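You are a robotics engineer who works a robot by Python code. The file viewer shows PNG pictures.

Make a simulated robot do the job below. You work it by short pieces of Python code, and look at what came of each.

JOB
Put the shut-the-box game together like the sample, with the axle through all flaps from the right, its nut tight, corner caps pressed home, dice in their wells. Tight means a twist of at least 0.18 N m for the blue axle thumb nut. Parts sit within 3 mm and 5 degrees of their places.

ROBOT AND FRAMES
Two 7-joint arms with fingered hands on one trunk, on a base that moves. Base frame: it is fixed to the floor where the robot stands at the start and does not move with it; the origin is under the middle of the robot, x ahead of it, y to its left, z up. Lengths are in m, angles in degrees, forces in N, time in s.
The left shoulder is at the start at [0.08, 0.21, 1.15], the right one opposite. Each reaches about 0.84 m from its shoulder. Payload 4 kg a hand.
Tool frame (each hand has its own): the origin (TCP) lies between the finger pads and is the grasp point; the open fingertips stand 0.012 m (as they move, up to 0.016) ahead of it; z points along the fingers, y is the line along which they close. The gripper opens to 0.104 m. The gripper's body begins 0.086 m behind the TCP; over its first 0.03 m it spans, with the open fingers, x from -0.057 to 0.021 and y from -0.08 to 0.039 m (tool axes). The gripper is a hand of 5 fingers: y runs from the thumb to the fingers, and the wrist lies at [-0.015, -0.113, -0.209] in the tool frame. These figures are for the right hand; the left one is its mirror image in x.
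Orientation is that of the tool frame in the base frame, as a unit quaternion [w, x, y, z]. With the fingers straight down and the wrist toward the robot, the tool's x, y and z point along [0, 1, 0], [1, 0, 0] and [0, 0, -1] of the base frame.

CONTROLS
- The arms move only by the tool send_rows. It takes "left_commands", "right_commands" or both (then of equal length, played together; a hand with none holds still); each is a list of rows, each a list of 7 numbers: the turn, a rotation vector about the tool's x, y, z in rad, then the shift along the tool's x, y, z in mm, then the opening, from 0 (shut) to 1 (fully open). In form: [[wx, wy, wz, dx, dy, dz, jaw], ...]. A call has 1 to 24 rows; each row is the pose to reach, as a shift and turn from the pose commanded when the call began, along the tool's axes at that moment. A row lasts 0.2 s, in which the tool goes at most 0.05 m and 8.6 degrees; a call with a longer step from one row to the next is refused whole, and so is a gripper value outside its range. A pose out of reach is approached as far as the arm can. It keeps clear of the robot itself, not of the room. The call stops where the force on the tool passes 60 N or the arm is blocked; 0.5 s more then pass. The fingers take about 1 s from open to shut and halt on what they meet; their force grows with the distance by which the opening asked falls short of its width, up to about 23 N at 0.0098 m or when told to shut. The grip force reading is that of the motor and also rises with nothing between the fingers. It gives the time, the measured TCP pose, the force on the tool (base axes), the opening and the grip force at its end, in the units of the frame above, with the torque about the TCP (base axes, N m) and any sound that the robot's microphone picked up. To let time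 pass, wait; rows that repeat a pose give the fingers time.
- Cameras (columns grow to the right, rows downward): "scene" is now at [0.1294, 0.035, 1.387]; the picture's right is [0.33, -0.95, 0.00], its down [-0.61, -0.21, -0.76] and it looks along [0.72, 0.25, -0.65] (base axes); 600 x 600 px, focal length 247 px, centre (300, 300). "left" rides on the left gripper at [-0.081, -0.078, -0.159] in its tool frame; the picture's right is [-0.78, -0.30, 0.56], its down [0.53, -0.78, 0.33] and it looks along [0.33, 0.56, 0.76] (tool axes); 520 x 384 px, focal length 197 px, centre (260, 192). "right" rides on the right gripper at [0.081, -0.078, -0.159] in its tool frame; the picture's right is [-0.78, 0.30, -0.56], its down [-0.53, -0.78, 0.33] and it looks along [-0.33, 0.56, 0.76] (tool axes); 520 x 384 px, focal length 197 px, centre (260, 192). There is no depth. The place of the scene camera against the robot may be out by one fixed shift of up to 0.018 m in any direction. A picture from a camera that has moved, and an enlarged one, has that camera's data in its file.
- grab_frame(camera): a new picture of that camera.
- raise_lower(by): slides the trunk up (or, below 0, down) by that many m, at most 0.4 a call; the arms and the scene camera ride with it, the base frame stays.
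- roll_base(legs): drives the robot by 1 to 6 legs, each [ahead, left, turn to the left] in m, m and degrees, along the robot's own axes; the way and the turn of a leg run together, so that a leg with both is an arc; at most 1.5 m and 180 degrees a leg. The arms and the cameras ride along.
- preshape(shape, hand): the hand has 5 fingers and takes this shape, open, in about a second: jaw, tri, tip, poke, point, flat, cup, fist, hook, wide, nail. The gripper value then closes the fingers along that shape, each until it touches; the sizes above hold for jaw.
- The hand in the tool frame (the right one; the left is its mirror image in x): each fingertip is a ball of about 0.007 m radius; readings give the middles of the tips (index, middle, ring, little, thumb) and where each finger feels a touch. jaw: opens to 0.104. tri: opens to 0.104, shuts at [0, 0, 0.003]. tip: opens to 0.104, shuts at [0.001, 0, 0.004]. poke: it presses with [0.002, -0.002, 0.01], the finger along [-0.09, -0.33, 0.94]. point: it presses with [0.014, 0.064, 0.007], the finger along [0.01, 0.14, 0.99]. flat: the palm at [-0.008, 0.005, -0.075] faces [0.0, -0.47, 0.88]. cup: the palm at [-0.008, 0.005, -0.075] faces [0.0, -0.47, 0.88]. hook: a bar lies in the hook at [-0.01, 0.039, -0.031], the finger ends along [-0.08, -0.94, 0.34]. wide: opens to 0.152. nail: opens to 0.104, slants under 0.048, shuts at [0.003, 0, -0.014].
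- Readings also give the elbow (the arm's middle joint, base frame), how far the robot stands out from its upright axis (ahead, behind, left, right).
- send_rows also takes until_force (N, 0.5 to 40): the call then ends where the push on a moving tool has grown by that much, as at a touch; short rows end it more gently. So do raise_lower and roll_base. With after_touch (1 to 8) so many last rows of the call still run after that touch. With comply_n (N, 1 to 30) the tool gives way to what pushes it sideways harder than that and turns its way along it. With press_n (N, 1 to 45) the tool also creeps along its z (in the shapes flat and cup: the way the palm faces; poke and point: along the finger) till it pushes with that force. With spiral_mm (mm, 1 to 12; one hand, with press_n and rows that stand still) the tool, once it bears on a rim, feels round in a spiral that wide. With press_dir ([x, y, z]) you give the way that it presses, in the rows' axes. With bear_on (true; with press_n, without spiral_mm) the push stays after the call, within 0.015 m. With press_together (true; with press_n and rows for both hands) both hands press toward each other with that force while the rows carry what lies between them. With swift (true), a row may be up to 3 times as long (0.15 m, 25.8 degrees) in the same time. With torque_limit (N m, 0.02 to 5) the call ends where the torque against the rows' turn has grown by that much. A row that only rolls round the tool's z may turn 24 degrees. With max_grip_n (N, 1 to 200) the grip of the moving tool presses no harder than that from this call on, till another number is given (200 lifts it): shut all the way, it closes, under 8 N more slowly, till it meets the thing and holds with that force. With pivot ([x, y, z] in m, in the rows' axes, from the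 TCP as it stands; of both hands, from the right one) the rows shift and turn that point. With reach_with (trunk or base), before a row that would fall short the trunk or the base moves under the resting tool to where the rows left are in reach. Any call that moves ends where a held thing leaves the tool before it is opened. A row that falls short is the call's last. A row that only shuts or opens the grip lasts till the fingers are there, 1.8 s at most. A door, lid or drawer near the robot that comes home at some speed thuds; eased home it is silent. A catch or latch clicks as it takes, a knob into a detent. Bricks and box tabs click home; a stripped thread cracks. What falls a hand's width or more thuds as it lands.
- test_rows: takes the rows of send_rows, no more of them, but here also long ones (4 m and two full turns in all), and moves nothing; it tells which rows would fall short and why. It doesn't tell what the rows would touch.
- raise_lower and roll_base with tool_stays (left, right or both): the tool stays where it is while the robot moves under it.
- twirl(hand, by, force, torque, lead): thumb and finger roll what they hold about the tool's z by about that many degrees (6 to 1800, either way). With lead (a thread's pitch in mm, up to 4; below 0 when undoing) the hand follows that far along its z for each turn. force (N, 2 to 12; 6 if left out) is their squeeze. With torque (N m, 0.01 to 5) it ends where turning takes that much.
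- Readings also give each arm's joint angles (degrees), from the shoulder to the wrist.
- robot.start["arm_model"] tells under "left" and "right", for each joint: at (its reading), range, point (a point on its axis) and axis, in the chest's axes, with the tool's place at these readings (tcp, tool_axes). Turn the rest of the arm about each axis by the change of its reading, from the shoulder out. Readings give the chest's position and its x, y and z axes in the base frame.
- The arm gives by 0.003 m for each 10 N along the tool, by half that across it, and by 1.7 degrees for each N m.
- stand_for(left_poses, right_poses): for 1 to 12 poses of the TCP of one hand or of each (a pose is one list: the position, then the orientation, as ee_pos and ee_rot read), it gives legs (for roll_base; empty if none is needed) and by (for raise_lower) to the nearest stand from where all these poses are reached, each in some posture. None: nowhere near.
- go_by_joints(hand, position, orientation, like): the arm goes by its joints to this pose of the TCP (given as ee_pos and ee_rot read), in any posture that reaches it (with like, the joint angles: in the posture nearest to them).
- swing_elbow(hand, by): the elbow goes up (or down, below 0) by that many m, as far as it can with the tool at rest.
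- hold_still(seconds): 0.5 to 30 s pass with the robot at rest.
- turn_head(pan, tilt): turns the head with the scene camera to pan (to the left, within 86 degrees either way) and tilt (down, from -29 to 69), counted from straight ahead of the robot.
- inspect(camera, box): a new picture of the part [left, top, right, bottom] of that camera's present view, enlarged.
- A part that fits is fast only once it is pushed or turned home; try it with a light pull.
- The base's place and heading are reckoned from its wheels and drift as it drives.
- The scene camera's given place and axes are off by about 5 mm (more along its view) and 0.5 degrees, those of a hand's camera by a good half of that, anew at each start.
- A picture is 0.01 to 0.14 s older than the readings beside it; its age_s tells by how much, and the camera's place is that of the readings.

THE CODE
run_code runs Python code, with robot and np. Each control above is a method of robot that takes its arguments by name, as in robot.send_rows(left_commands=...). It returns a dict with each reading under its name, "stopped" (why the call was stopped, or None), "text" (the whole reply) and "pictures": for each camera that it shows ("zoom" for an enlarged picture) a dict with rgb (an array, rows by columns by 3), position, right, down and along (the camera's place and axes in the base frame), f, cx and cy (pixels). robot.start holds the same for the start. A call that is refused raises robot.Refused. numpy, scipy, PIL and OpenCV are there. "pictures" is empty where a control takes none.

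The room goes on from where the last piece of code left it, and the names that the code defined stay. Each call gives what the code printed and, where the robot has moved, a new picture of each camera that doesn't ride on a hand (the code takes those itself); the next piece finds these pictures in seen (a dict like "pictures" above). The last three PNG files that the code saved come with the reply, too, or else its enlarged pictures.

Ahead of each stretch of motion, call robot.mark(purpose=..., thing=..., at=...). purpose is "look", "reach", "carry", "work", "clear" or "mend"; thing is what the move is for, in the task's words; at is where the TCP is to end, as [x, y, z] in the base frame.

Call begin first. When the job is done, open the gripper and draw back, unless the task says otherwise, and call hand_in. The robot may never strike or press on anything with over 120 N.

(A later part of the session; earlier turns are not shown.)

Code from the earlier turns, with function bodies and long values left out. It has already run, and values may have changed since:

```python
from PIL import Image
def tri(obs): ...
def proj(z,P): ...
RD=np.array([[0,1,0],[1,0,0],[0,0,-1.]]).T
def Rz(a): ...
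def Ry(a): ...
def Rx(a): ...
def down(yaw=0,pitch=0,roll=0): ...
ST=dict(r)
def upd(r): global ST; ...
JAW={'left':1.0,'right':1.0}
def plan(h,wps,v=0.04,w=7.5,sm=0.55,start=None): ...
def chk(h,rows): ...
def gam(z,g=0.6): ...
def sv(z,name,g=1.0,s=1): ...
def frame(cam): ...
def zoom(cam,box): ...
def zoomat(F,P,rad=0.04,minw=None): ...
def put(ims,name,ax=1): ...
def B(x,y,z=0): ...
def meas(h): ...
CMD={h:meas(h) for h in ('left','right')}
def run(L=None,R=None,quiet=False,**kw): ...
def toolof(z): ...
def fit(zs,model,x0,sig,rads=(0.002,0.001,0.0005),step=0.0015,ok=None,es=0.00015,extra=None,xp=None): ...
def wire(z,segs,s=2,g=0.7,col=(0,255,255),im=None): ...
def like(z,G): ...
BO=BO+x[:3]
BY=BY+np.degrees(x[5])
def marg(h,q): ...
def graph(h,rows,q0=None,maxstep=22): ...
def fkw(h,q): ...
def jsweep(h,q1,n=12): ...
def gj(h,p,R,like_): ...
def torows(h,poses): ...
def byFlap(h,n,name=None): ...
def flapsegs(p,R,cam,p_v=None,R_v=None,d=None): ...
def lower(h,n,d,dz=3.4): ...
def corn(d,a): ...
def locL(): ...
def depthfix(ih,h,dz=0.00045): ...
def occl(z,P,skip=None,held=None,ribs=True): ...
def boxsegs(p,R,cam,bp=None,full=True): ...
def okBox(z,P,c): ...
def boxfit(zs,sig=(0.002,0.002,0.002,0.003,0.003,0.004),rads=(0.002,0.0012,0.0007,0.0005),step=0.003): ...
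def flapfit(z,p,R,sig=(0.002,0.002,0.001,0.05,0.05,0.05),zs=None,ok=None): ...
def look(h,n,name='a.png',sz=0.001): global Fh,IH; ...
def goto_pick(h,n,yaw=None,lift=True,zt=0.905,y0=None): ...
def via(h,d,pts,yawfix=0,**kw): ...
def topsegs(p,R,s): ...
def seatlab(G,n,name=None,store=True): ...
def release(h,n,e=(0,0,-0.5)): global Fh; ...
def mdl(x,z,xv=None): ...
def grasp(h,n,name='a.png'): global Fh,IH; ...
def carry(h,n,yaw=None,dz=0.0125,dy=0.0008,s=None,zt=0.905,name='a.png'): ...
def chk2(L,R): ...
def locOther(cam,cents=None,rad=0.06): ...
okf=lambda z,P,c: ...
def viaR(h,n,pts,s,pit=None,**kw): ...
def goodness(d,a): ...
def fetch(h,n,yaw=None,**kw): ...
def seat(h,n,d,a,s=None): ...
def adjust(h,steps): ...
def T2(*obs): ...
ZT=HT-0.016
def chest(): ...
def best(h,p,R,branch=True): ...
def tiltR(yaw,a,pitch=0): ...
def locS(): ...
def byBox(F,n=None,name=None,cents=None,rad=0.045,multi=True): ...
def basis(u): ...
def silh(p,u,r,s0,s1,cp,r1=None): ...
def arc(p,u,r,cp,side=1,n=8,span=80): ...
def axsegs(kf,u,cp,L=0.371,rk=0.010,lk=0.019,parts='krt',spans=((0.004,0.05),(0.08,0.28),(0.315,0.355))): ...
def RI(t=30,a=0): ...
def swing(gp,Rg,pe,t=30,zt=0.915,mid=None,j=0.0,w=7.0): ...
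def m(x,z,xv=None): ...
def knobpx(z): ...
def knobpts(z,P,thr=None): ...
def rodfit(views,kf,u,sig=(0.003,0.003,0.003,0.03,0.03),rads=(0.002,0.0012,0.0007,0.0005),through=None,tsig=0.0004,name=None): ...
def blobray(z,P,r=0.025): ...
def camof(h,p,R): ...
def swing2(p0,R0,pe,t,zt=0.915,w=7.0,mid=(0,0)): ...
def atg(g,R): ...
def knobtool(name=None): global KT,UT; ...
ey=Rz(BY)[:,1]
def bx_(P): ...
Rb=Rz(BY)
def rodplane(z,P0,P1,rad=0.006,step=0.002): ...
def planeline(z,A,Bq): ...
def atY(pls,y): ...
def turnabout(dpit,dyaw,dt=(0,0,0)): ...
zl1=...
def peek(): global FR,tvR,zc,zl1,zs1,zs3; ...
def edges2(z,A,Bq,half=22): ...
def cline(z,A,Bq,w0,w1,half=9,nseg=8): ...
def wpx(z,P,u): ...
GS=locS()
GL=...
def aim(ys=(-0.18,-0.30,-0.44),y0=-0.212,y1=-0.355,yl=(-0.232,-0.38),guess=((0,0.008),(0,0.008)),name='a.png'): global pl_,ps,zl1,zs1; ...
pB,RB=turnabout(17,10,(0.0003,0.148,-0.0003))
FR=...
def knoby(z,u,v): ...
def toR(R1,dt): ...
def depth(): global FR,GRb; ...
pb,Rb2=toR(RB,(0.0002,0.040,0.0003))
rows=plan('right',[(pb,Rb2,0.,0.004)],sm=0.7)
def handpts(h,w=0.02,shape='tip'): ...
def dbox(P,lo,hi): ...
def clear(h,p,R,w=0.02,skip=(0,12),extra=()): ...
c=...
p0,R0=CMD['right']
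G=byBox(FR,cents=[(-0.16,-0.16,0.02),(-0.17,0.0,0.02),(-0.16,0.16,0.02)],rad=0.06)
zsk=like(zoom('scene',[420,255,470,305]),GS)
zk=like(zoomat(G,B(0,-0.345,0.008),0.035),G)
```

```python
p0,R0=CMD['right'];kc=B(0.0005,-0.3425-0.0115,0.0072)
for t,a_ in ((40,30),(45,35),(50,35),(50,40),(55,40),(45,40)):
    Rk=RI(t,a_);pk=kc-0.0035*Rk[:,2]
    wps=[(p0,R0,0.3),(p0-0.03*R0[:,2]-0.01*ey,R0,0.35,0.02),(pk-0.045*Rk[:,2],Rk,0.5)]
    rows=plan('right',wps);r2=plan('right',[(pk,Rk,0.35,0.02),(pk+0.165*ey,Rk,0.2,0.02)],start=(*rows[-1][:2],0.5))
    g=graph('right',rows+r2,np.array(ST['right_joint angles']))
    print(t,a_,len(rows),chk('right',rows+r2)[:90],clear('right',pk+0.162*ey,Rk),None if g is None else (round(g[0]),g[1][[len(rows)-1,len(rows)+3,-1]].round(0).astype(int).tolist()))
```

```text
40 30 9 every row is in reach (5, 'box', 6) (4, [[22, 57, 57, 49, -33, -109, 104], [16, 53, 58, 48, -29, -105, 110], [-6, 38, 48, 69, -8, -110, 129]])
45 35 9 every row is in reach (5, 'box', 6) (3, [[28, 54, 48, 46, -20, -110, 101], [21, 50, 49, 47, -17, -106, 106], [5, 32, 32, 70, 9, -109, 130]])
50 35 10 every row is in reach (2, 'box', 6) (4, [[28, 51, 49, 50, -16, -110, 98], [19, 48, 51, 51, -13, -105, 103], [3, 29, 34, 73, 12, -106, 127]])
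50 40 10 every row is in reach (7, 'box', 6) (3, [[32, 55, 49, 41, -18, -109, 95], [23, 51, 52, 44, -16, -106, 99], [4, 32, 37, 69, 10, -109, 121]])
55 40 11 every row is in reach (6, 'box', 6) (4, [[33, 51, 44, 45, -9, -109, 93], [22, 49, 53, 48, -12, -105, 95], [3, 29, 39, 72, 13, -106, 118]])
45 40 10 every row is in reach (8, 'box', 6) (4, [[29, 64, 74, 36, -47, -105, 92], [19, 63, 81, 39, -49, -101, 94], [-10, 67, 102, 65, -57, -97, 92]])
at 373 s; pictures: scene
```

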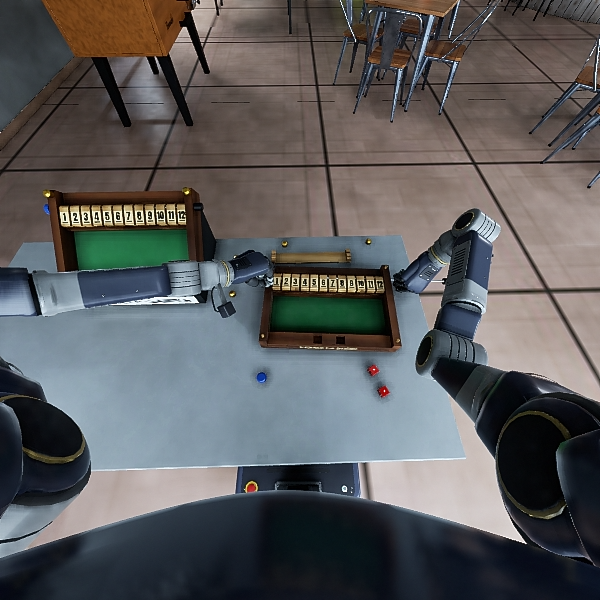

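```python
Rk=RI(45,38);pk=kc-0.0035*Rk[:,2]
rows=[(p0,R0,0.15),(p0,R0,0.3)]+plan('right',[(p0-0.03*R0[:,2]-0.01*ey,R0,0.35,0.02),(pk-0.045*Rk[:,2],Rk,0.5)],start=(p0,R0,0.3))
c=chk('right',rows);print(c)
if 'every' in c:
    r=run(R=rows[:2],quiet=True)
    robot.mark(purpose='reach',thing='axle knob',at=[float(v) for v in pk])
    r=run(R=rows[2:],quiet=True)
    if not r['stopped']:
        r=upd(robot.preshape(shape='tip',hand='right'));JAW['right']=1.0
        rows=plan('right',[(pk-0.04*Rk[:,2],Rk,0.6),(pk-0.018*Rk[:,2],Rk,0.36,0.02)],sm=0.4)
        r=run(R=rows+rows[-1:])
        FR=frame('right');sv(FR,'a.png',0.8,1.5)
```

```text
every row is in reach
right p [ 1.0392 -0.1645  0.8497] err [-0.7  2.1  0.3] [-0.22  0.15 -0.48] F [0.8, 0.2, 0.2] T [-0.03, -0.01, 0.02] w 0.0373 g 0.0 q [  45   50   -3   39   25 -106  116]
   None ['clock: 381.5', "right joints allow a turn about the tool's z of: [20.0, -190.0]"]
at 382 s; pictures: scene, a.png
```

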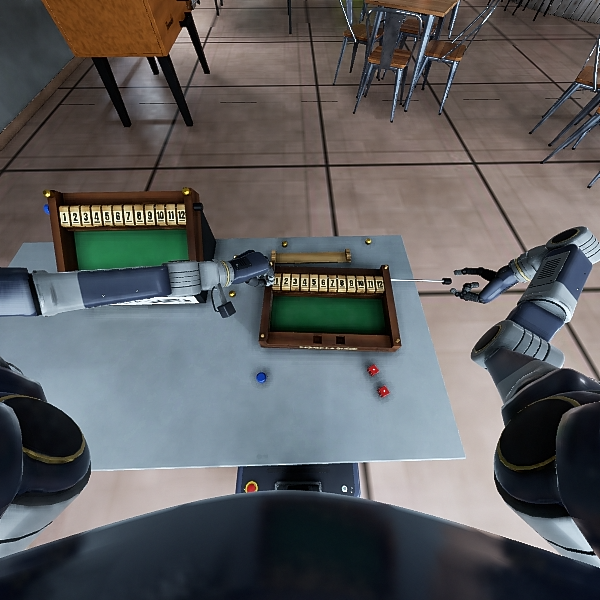

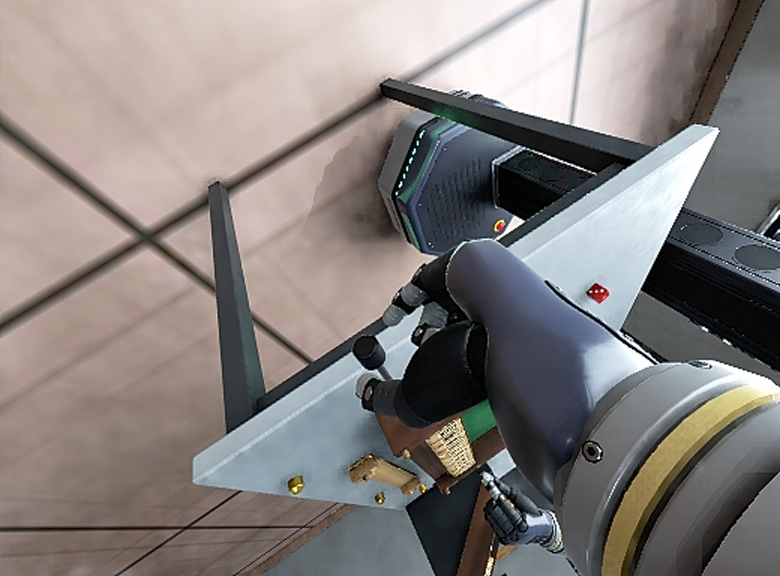

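```python
o=aim(guess=((0,0.008),(0.001,0.007)),y0=-0.195,y1=-0.33,yl=(-0.228,-0.30),ys=(-0.18,-0.354))
G=byBox(FR,cents=[(0.02,-0.17,0.01),(0.0,-0.03,0.02),(0.02,0.14,0.02)],rad=0.05);tv=toolof(G);print(tv[0],toolof(FR)[0],meas('right')[0],CMD['right'][0])
zsk=like(zoom('scene',[425,255,475,305]),GS);zk=zoomat(FR,kc,0.035)
kf_=B(o[1][0]/1000,-0.3425,o[1][2]/1000)
def knobfit(zs,k0,u,sig=(0.003,0.003,0.003)):
    def m(x,z,xv=None):
        k=k0+x;cp=z['position'];S=silh(k,u,0.0098,-0.018,-0.002,cp)
        if (cp-k)@u<0: S+=arc(k-0.0007*u,u,0.0098,cp,1,span=70)
        else: S+=arc(k,u,0.009,cp,-1,span=70)
        return S
    x,inf=fit(zs,m,np.zeros(3),sig,rads=(0.003,0.0015,0.0007,0.0004),step=0.0008);print('knob',(x*1000).round(1),inf['n'],inf['inl'],inf['med'],(inf['sd']*1000).round(2))
    return k0+x,[wire(z,m(x,z),s=1) for z in zs]
k1,im1=knobfit([zsk],kf_,ey,sig=(0.0005,0.003,0.0005));print(bx_(k1))
k2,im2=knobfit([zk],k1,ey);tr=toolof(FR);print('knob centre in tool (raw)',tr[1].T@(k2-0.0115*ey-tr[0])*1000,' by box',tv[1].T@(k1-0.0115*ey-tv[0])*1000)
put(im1+im2,'b.png')
```

```text
[ 0.2  0.2 -0.   0.1 -0.1 -0.2 -0.2 -0.2] [-0.1  0.1 -0.1  0.2  0.  -0.  -0.1 -0. ]
[-26.5   0.4   0.3   0.3   0.4   0.3   0.1   0.4] [-0. -0.  0.  0. -0.  0. -0.]
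[[  -0.36 -180.      8.15]
 [   0.69 -354.      6.51]]
by box right [ -0.4 -11.6   4.1] [-0.26  0.06 -0.04] 1464 1000 0.132
[ 1.0386 -0.1771  0.8536] [ 1.039  -0.165   0.8502] [ 1.0392 -0.1645  0.8497] [ 1.0399 -0.1666  0.8494]
knob [0.1 2.8 0. ] 47 46 0.047 [0.27 0.3  0.42]
[ 0.0007 -0.3397  0.0065]
knob [-1.4  0.3  0.9] 59 59 0.025 [0.12 0.97 0.56]
knob centre in tool (raw) [-1.1485  0.5937 22.5574]  by box [-8.3435  2.7217 32.8363]
at 382 s; pictures: a.png, b.png
```

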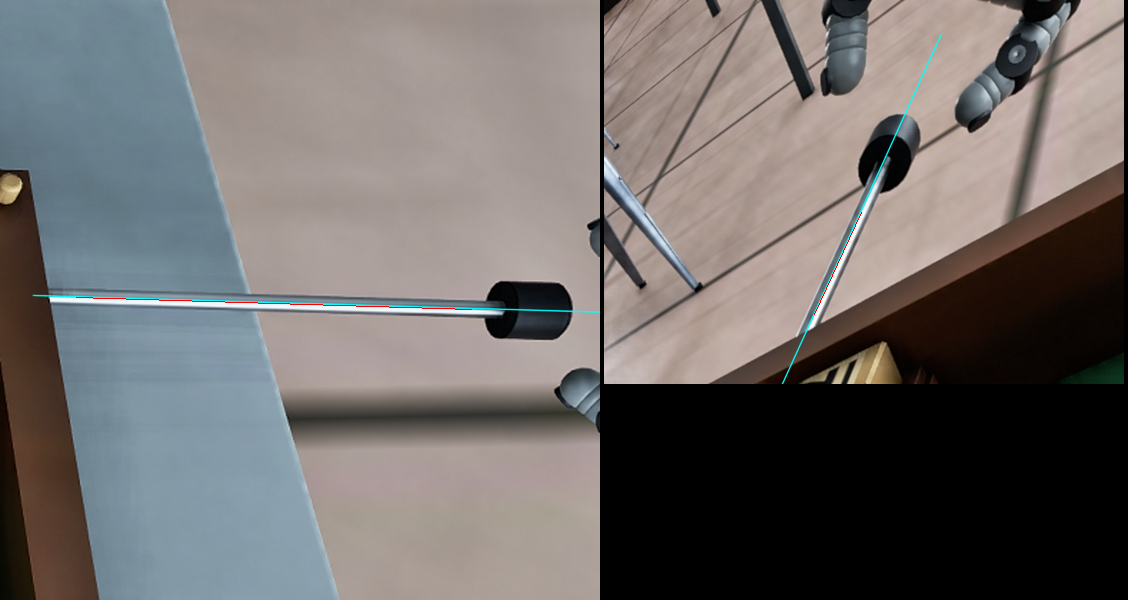

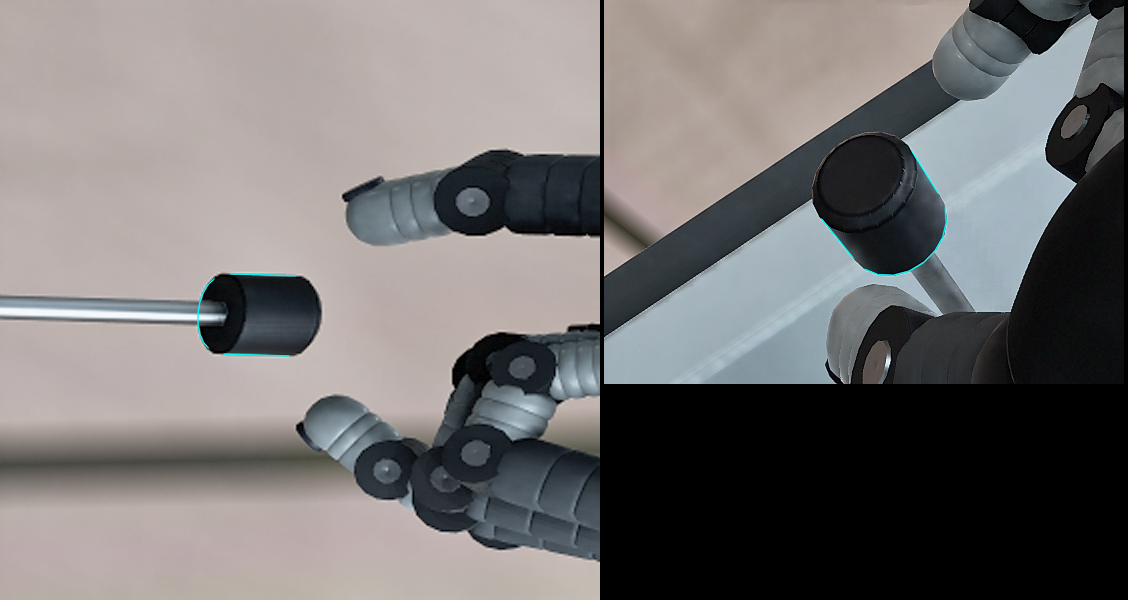

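```python
th,e1=tri([(zsk,373,218),(zl1,239,77)]);ix,e2=tri([(zsk,334,423),(zl1,371,107)])
print(bx_(th),e1,bx_(ix),e2);mid=(th+ix)/2;kc=k1-0.0115*ey
ft=np.array(ST['right_fingertips']);print(ft[[0,4]],'FK mid',bx_(meas('right')[0]+Rk@ft[[0,4]].mean(0)),'seen mid',bx_(mid),'knob',bx_(kc))
print('knob - mid in tool',Rk.T@(kc-mid)*1000)
```

```text
[ 0.0107 -0.3637  0.0356] [0.6, 0.6] [-0.0258 -0.3649 -0.0005] [0.4, 0.4]
[[ 0.      0.0239  0.0037]
 [ 0.0003 -0.0273  0.0027]] FK mid [-0.0092 -0.3633  0.0188] seen mid [-0.0076 -0.3643  0.0176] knob [ 0.0007 -0.3512  0.0065]
knob - mid in tool [-1.91    1.9787 18.8201]
at 382 s; pictures: none, as the robot has not moved
```

```python
p0,_=CMD['right'];pk=p0+Rk@np.array([-0.0016,0.0012,0.0192])
rows=plan('right',[(pk,Rk,0.27,0.008)],sm=0.5)
r=run(R=rows+[(pk,Rk,0.27),(pk,Rk,0.0)],max_grip_n=6)
print(np.array(ST['right_fingertips'])[[0,4]])
o=aim(guess=((0,0.008),(0.001,0.007)),y0=-0.195,y1=-0.32,yl=(-0.228,-0.29),ys=(-0.18,-0.351))
FR=frame('right');zk=zoomat(FR,kc,0.035);zf=like(zoomat(GS,B(-0.01,0.03,0.01),0.06),GS);put([gam(zk,0.7),gam(zf,0.7)],'b.png')
```

```text
right p [ 1.051  -0.1534  0.8398] err [1.2 0.6 1.2] [-0.15  0.06 -0.2 ] F [-0.8, 0.2, 0.0] T [0.0, 0.03, 0.0] w 0.017 g 6.2 q [  43   49   -2   38   26 -104  117]
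   None ['clock: 384.1', 'left_mean force: [0.01, -0.27, 0.09]', 'right_mean force: [-0.04, 0.03, -0.13]', 'right_touch: [[0.0006, 0.0113, 0.004], -, -, -, [0.0007, -0.009, 0.0033]]', "right joints allow a turn about the tool's z of: [20.0, -190.0]"]
[[-0.0002  0.0162  0.0048]
 [-0.0006 -0.0148  0.0029]]
[ 0.1  0.2 -0.1  0.3 -0.1 -0.1 -0.1 -0.3] [-0.1  0.  -0.1  0.3 -0.1 -0.   0.  -0. ]
[-27.1   0.4   0.4   0.3   0.1   0.4   0.6   0.1] [ 0.  -0.1  0.   0.   0.  -0.2  0.1]
[[  -0.48 -180.      8.09]
 [   0.64 -351.      6.34]]
at 384 s; pictures: scene, a.png, b.png
```

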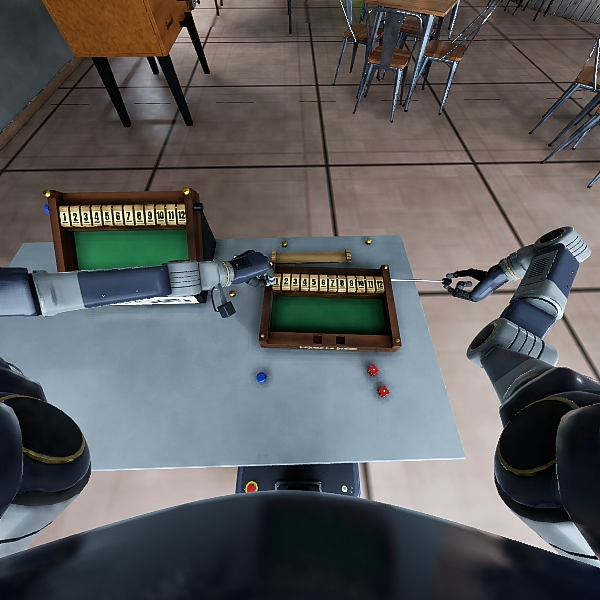

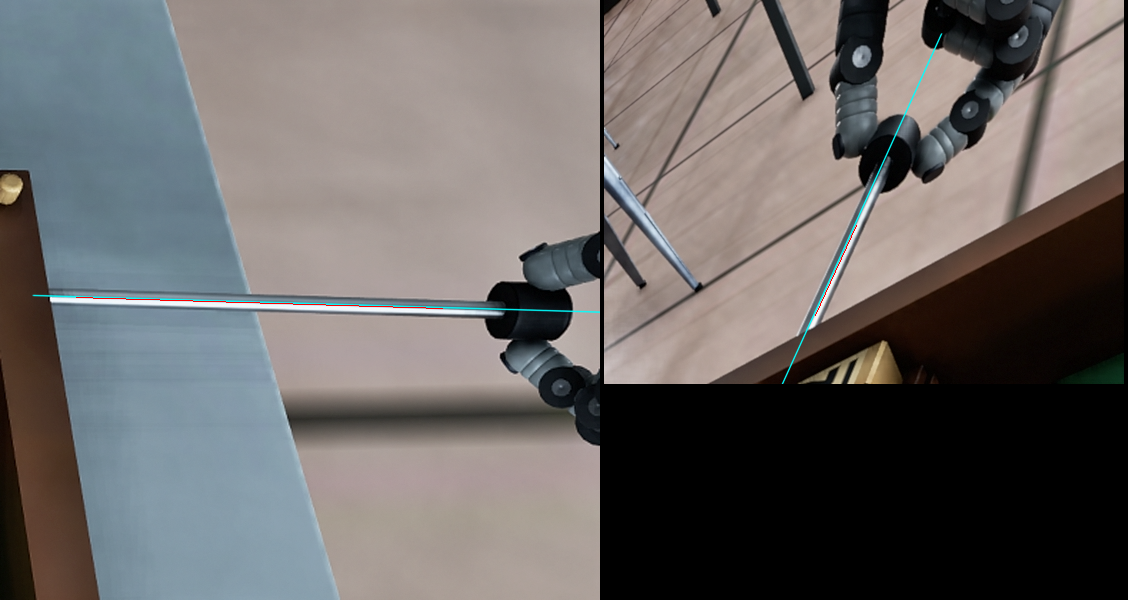

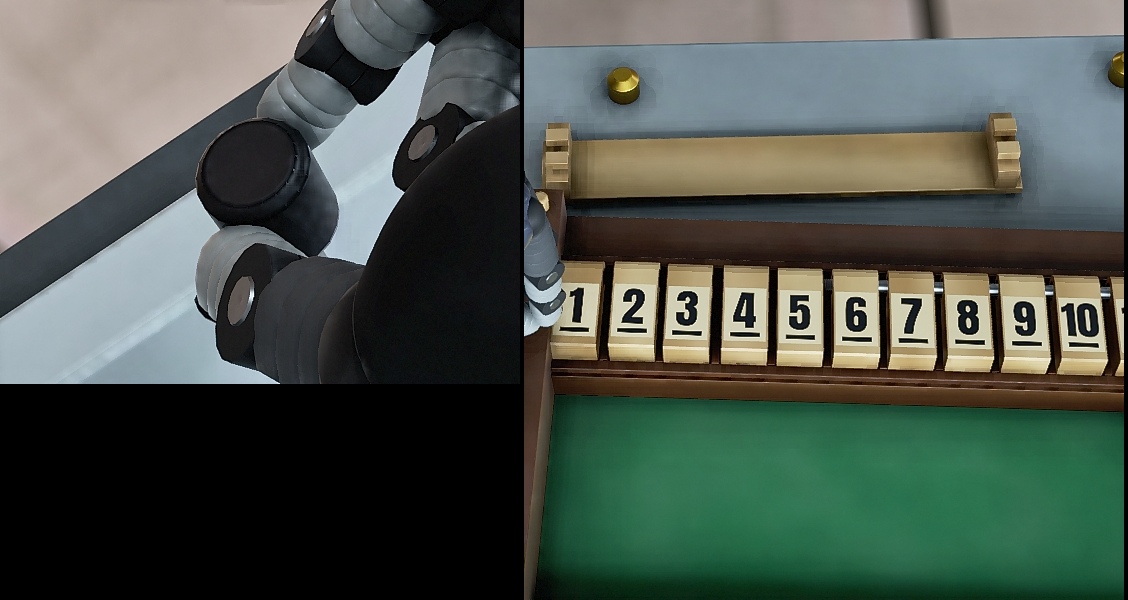

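```python
robot.mark(purpose='work',thing='axle',at=[float(v) for v in pk+0.16*ey])
p0,_=CMD['right'];cor=Rb@np.array([-0.0005,0,0.0016])
rows=plan('right',[(p0+cor+0.003*ey,Rk,0.,0.002),(p0+cor+0.110*ey,Rk,0.,0.005)],sm=0.7);c=chk('right',rows);print(len(rows),c)
def flapview(name='b.png'):
    zf=[like(zoomat(GS,B(-0.01,y,0.01),0.08),GS) for y in (0.09,-0.09)];put([gam(z,0.7) for z in zf],name)
if 'every' in c:
    r=run(R=rows,until_force=3)
    zs1=like(zoom('scene',[385,245,455,315]),GS);Image.fromarray(wire(zs1,[(B(0,-0.18,0.008),B(0,-0.45,0.008))],s=1.5,g=0.9)).save('a.png');flapview()
```

```text
25 every row is in reach
right p [ 1.055  -0.0449  0.8401] err [-0.2 -0.7 -0.1] [-0.28  0.1  -0.33] F [-1.9, -3.1, 1.7] T [0.02, 0.01, 0.04] w 0.0169 g 5.3 q [  32   35   -1   61   28 -108  131]
   None ['clock: 389.8', 'right_touch: [[0.0013, 0.0104, 0.0042], -, -, -, [0.0004, -0.0092, 0.0041]]', "right joints allow a turn about the tool's z of: [70.0, -260.0]"]
at 390 s; pictures: scene, a.png, b.png
```

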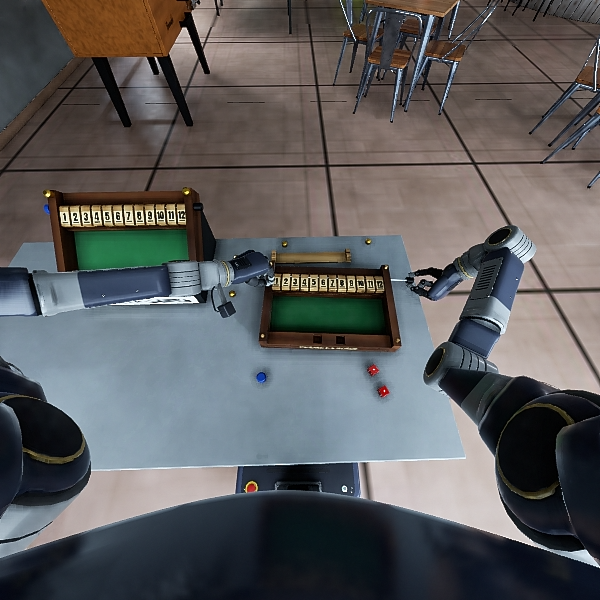

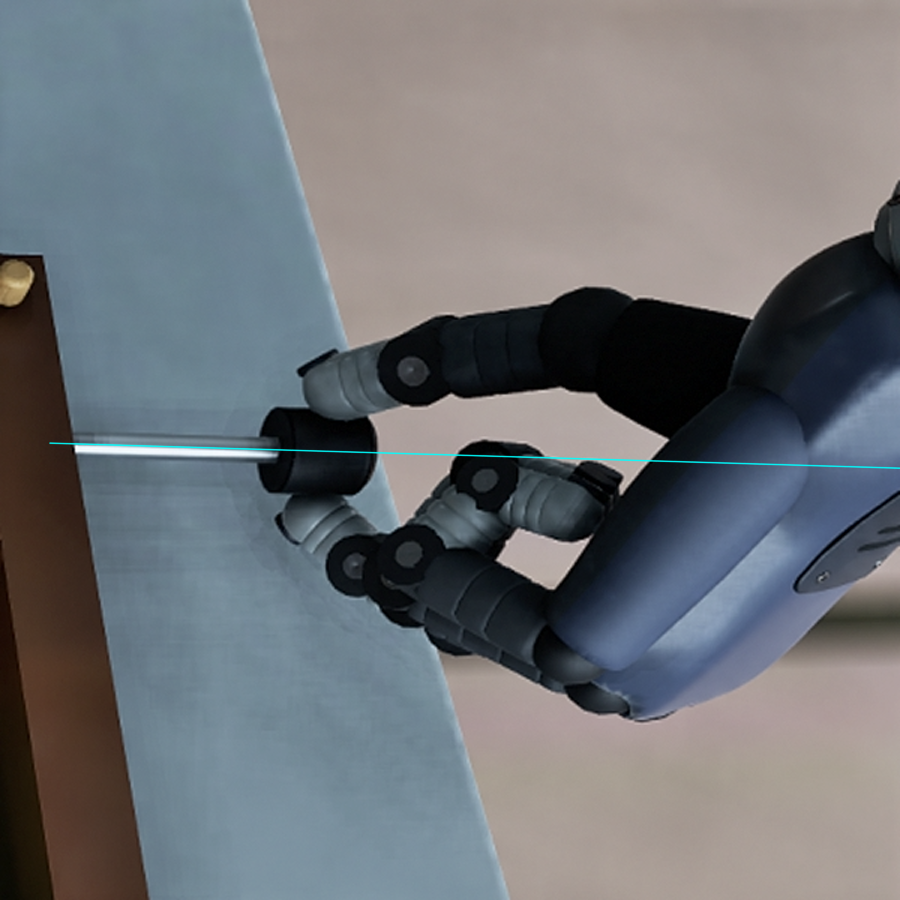

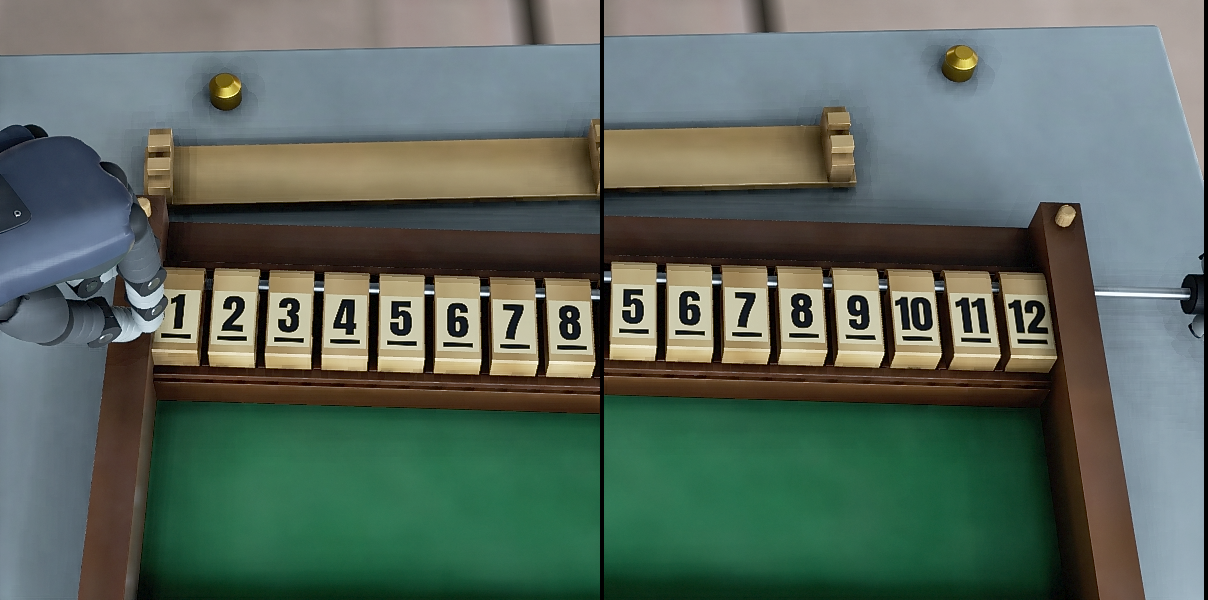

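```python
pL,RL=CMD['left'];tvL=toolof(GL);ft=np.array(ST['left_fingertips'])
print([ (bx_(tvL[0]+tvL[1]@ft[i])*1000).round(1) for i in (0,4)])
hgap=min(bx_(tvL[0]+tvL[1]@ft[i])[2] for i in (0,4))-0.022-0.007;print(hgap)
tgt=pL+[0,0,-(hgap-0.001)]
robot.mark(purpose='work',thing='box (hold it down)',at=[float(v) for v in tgt])
rows=plan('left',[(tgt,RL,0.0,0.005)],sm=0.5)
r=run(L=rows,until_force=2)
pd=[float(v) for v in RL.T@[0,0,-1.]]
r=run(L=[(*CMD['left'],0.0)]*5,press_n=9,press_dir=pd,bear_on=True)
```

```text
[array([-43.2, 160.1,  43.1]), array([-45.7, 169.4,  41.1])]
0.012058406974967323
left p [1.0341 0.3665 0.8672] err [-0.2 -0.1  1. ] [-0.01  0.26 -0.05] F [0.5, 0.1, -0.8] T [-0.03, 0.02, 0.04] w 0.0002 g 6.0 q [  50   74 -126   93   21    0   48]
   stopped in row 4 (left hand): the force on the tool changed by as much as was asked; the commanded pose now lies on the row's line, as far along as the tool got ['clock: 391.3', 'right_touch: [[0.0018, 0.0097, 0.0036], -, -, -, [0.0018, -0.0092, 0.0044]]', "left joints allow a turn about the tool's z of: [290.0, -180.0]", "stopped in row 4 (left hand): the force on the tool changed by as much as was asked; the commanded pose now lies on the row's line, as far along as the tool got"]
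left p [1.0335 0.3671 0.8652] err [-0.6  0.6 -2. ] [-0.14  0.07 -0.02] F [-1.0, 1.8, 9.2] T [0.04, 0.02, 0.0] w 0.0002 g 6.0 q [  50   74 -126   92   21    1   48]
   None ['clock: 392.4', 'left_mean force: [-1.39, 1.98, 7.33]', 'left_still pressing with: 9', 'left_touch: [-, -, -, -, [-0.0009, -0.0039, 0.0087]]', 'right_mean force: [0.14, -0.07, 0.73]', 'right_touch: [[0.0013, 0.0103, 0.0039], -, -, -, [0.0012, -0.0088, 0.0043]]', "left joints allow a turn about the tool's z of: [290.0, -180.0]"]
at 392 s; pictures: scene
```

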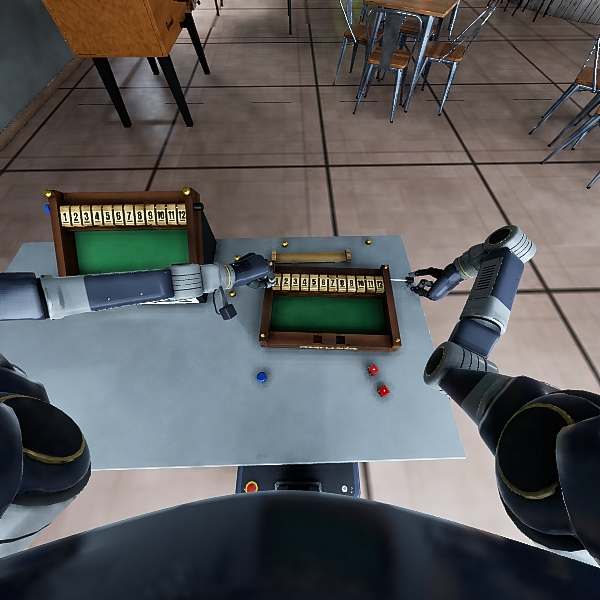

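```python
robot.mark(purpose='work',thing='axle',at=[float(v) for v in CMD['right'][0]+0.051*ey])
p0,_=CMD['right'];cor=Rb@np.array([-0.0003,0,0.0003])
rows=plan('right',[(p0+cor+0.003*ey,Rk,0.,0.003),(p0+cor+0.053*ey,Rk,0.,0.0035)],sm=0.7);c=chk('right',rows);print(len(rows),c)
if 'every' in c:
    r=run(R=rows,until_force=5,max_grip_n=9)
    zs1=like(zoom('scene',[370,255,430,315]),GS);FL=frame('left');zl2=zoomat(FL,B(0,0.185,0.008),0.04)
    put([gam(zs1,0.6),gam(zl2,0.6)],'a.png');flapview()
```

```text
17 every row is in reach
right p [1.0577 0.0082 0.8417] err [-0.1 -0.6  1.2] [-0.29  0.01 -0.45] F [-0.4, -1.6, 0.8] T [-0.01, 0.02, 0.0] w 0.0165 g 9.0 q [  26   30   -1   68   29 -107  138]
   None ['clock: 396.0', 'left_still pressing with: 9', 'left_touch: [-, -, -, -, [-0.0004, -0.0042, 0.0078]]', 'right_touch: [[0.0015, 0.0116, 0.0044], -, -, -, [0.0008, -0.0085, 0.0029]]', "right joints allow a turn about the tool's z of: [60.0, -280.0]"]
at 396 s; pictures: scene, a.png, b.png
```

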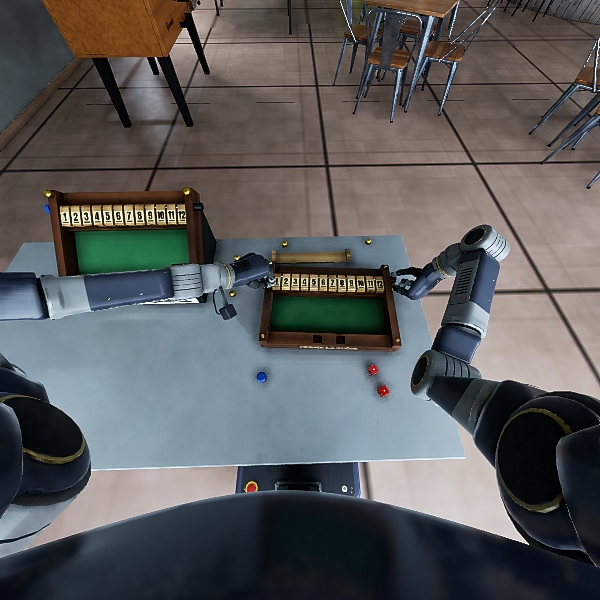

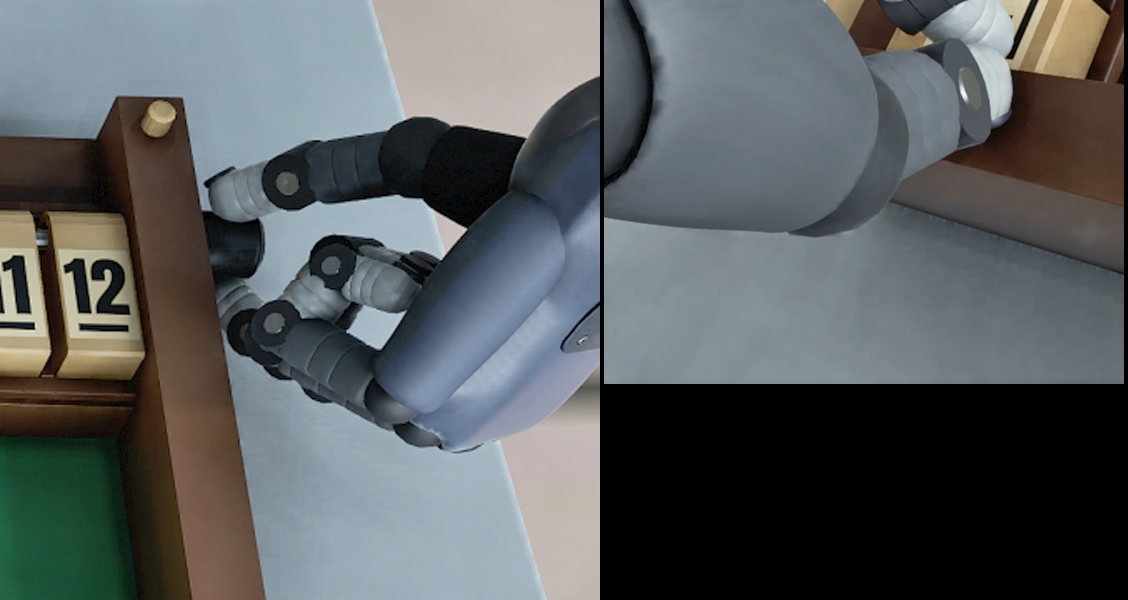

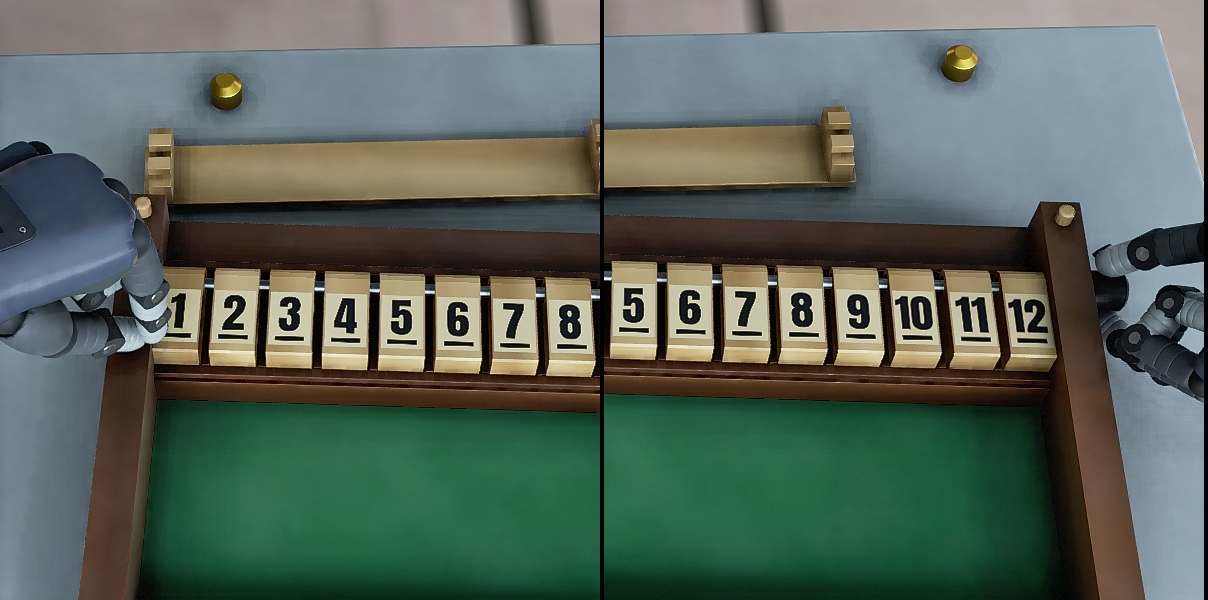

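```python
GS=locS();zs1=like(zoom('scene',[375,260,420,305]),GS)
im=wire(zs1,silh(B(0,-0.18,0.008),ey,0.0098,-0.019,0,zs1['position'])+arc(B(0,-0.199,0.008),ey,0.0098,zs1['position'],1),s=1,g=0.5)
p0,_=CMD['right'];print(meas('right')[0])
r=run(R=[(p0+k*0.001*ey,Rk,0.) for k in (1,2,3,4)]+[(p0+0.004*ey,Rk,0.)],until_force=7,max_grip_n=12)
zs2=like(zoom('scene',[375,260,420,305]),GS)
im2=wire(zs2,silh(B(0,-0.18,0.008),ey,0.0098,-0.019,0,zs1['position'])+arc(B(0,-0.199,0.008),ey,0.0098,zs1['position'],1),s=1,g=0.5);put([im,im2],'a.png')
FR=frame('right');zk=zoomat(FR,B(0,-0.19,0.008),0.035);sv(zk,'b.png',0.6,1.5)
```

```text
by box scene [-0.1 -1.2  0. ] [0.08 0.01 0.03] 1579 1146 0.073
[1.0577 0.0082 0.8417]
right p [1.0556 0.0088 0.8421] err [-2.4 -4.   1.6] [-0.44 -0.   -0.51] F [-1.4, -8.7, 2.1] T [0.01, 0.02, -0.01] w 0.0149 g 11.9 q [  26   30   -1   69   29 -107  138]
   None ['clock: 397.2', 'left_still pressing with: 9', 'left_touch: [-, -, -, -, [0.0002, -0.0041, 0.0078]]', 'right_touch: [[0.0015, 0.0104, 0.0046], -, -, -, [0.0021, -0.0087, 0.0042]]', "right joints allow a turn about the tool's z of: [60.0, -280.0]"]
at 397 s; pictures: scene, a.png, b.png
```

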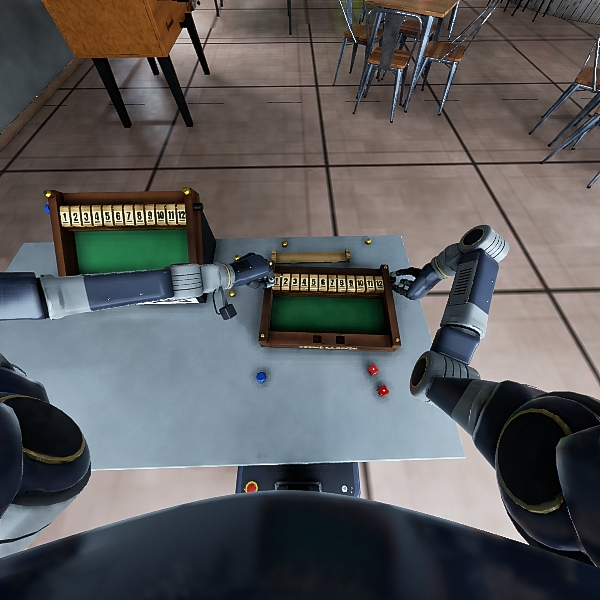

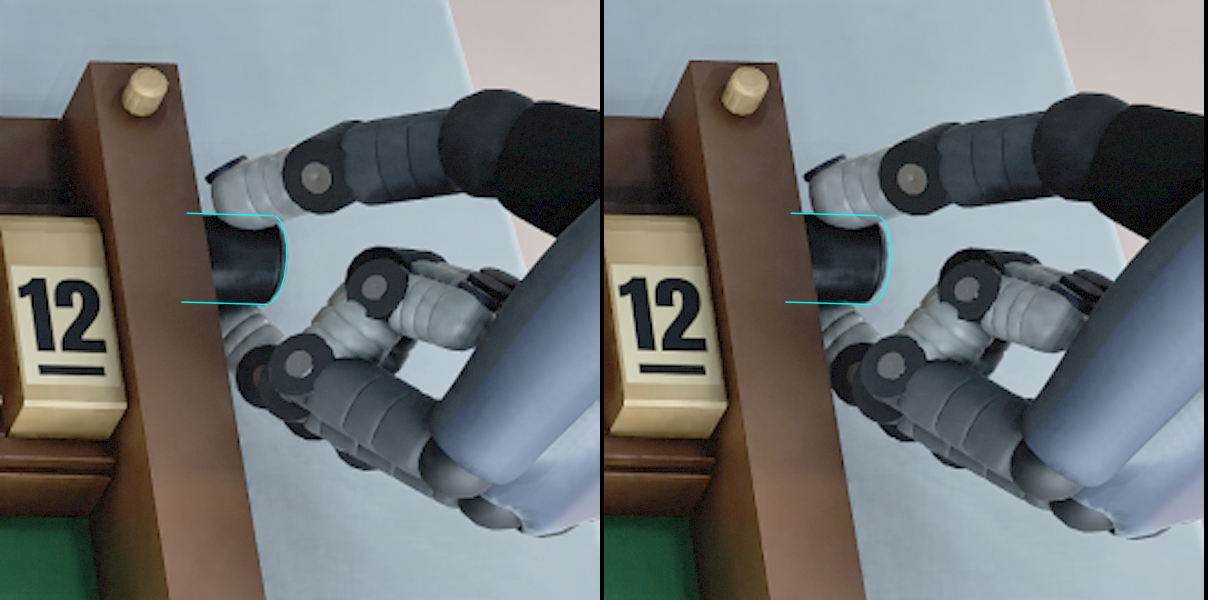

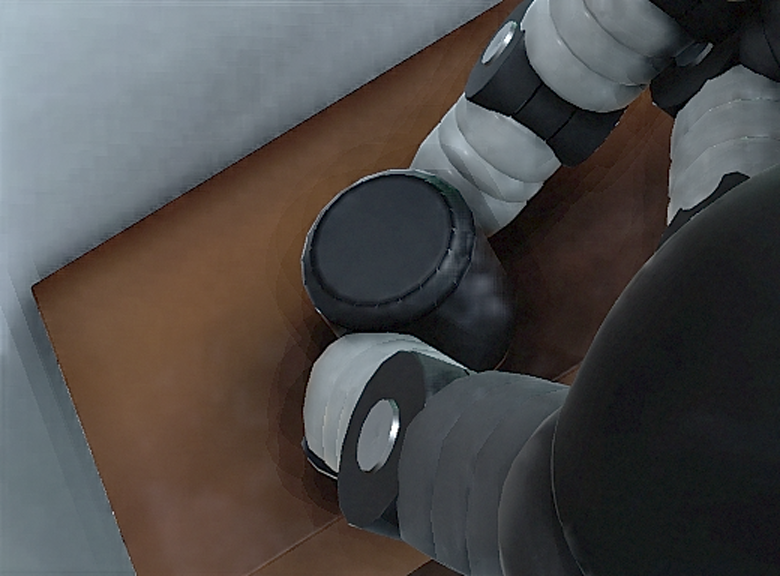

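```python
p0,_=CMD['right'];BXK2=[round(v) for v in (proj(FR,B(0,-0.2,0.008))+[-43,-32]).tolist()+(proj(FR,B(0,-0.2,0.008))+[44,32]).tolist()]
r=run(R=[(p0-k*0.001*ey,Rk,0.) for k in (1.5,3,4.5,5.5,6,6,6)])
zs3=like(zoom('scene',[375,260,420,305]),GS)
im3=wire(zs3,silh(B(0,-0.18,0.008),ey,0.0098,-0.019,0,zs1['position'])+arc(B(0,-0.199,0.008),ey,0.0098,zs1['position'],1),s=1,g=0.5);put([im2,im3],'a.png')
```

```text
right p [1.0566 0.0074 0.8417] err [-1.1  0.6  1.2] [-0.15  0.03 -0.39] F [1.0, -0.1, 2.1] T [0.0, 0.01, -0.06] w 0.0148 g 12.0 q [  26   30    0   68   29 -107  137]
   None ['clock: 398.7', 'left_mean force: [-2.41, 2.29, 8.77]', 'left_still pressing with: 9', 'left_touch: [-, -, -, -, [-0.0014, -0.0042, 0.0082]]', 'right_mean force: [-0.69, -0.19, 2.51]', 'right_touch: [[0.0012, 0.0101, 0.0039], -, -, -, [0.0012, -0.0092, 0.0043]]', "right joints allow a turn about the tool's z of: [60.0, -280.0]"]
at 399 s; pictures: scene, a.png
```

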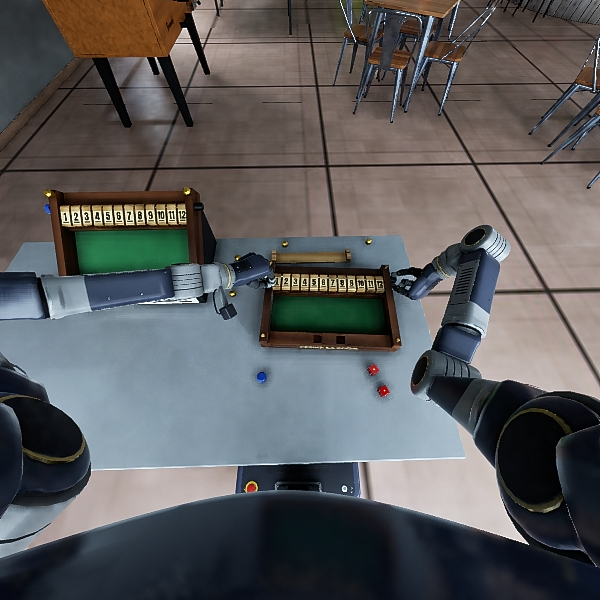

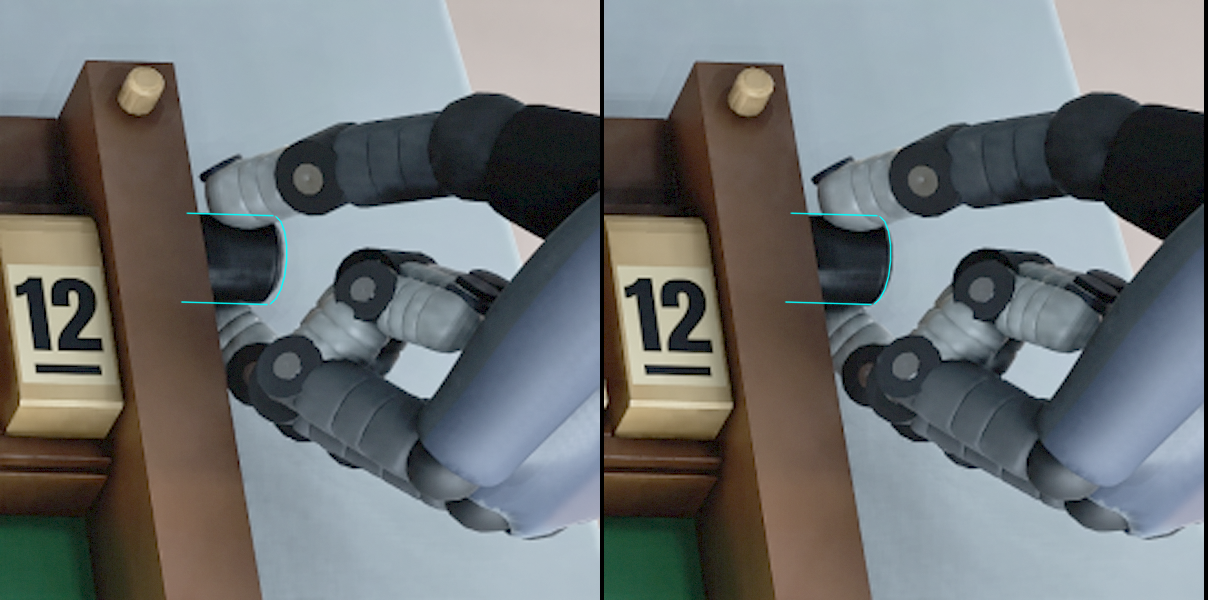

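```python
CAPS={'A':(1.037,0.483),'B':(1.168,0.480),'C':(1.225,0.330),'D':(1.2355,0.047)}
EX=[('cap'+k,(*v,ZT+0.006)) for k,v in CAPS.items()]
def RN(beta,phi): return Rz(BY)@Ry(-phi)@Rx(-(90-beta))@RD
nc=B(0,0.189,0.008)
for beta in (0,10,20,25,30,35,40,50):
    out=[]
    for phi in range(-105,76,15):
        R=RN(beta,phi);p=nc-0.0035*R[:,2];c=clear('left',p,R,0.034,extra=EX)
        if c[0]>0:
            b=best('left',p,R,False);out.append((phi,c[0],None if b is None else b[0]))
    print(beta,out)
NUT=np.array([0.794,0.385,ZT+0.0075])
for beta in (20,25,30,35,40):
    out=[]
    for yw in range(-120,121,20):
        R=tiltR(yw,beta);p=NUT-0.0035*R[:,2];b=best('left',p,R,False);out.append((yw,None if b is None else b[0]))
    print(beta,clear('left',p,R,0.034),out)
```

```text
0 []
10 []
20 []
25 []
30 []
35 []
40 []
50 [(-30, 2, 60), (-15, 7, 59), (0, 7, 61), (45, 8, 61)]
20 (10, 'table', 1) [(-120, 33), (-100, 28), (-80, 25), (-60, 22), (-40, 26), (-20, 30), (0, 35), (20, 32), (40, 26), (60, 22), (80, 21), (100, 23), (120, 26)]
25 (9, 'table', 1) [(-120, 32), (-100, 28), (-80, 21), (-60, 22), (-40, 28), (-20, 33), (0, 35), (20, 30), (40, 26), (60, 19), (80, 20), (100, 24), (120, 26)]
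30 (8, 'table', 1) [(-120, 32), (-100, 26), (-80, 18), (-60, 22), (-40, 31), (-20, 36), (0, 34), (20, 29), (40, 23), (60, 19), (80, 20), (100, 25), (120, 25)]
35 (8, 'table', 1) [(-120, 33), (-100, 23), (-80, 16), (-60, 24), (-40, 33), (-20, 37), (0, 34), (20, 28), (40, 23), (60, 17), (80, 22), (100, 24), (120, 25)]
40 (4, 'peg', 15) [(-120, 32), (-100, 20), (-80, 15), (-60, 25), (-40, 37), (-20, 36), (0, 31), (20, 26), (40, 20), (60, 17), (80, 25), (100, 23), (120, 23)]
at 399 s; pictures: none, as the robot has not moved
```

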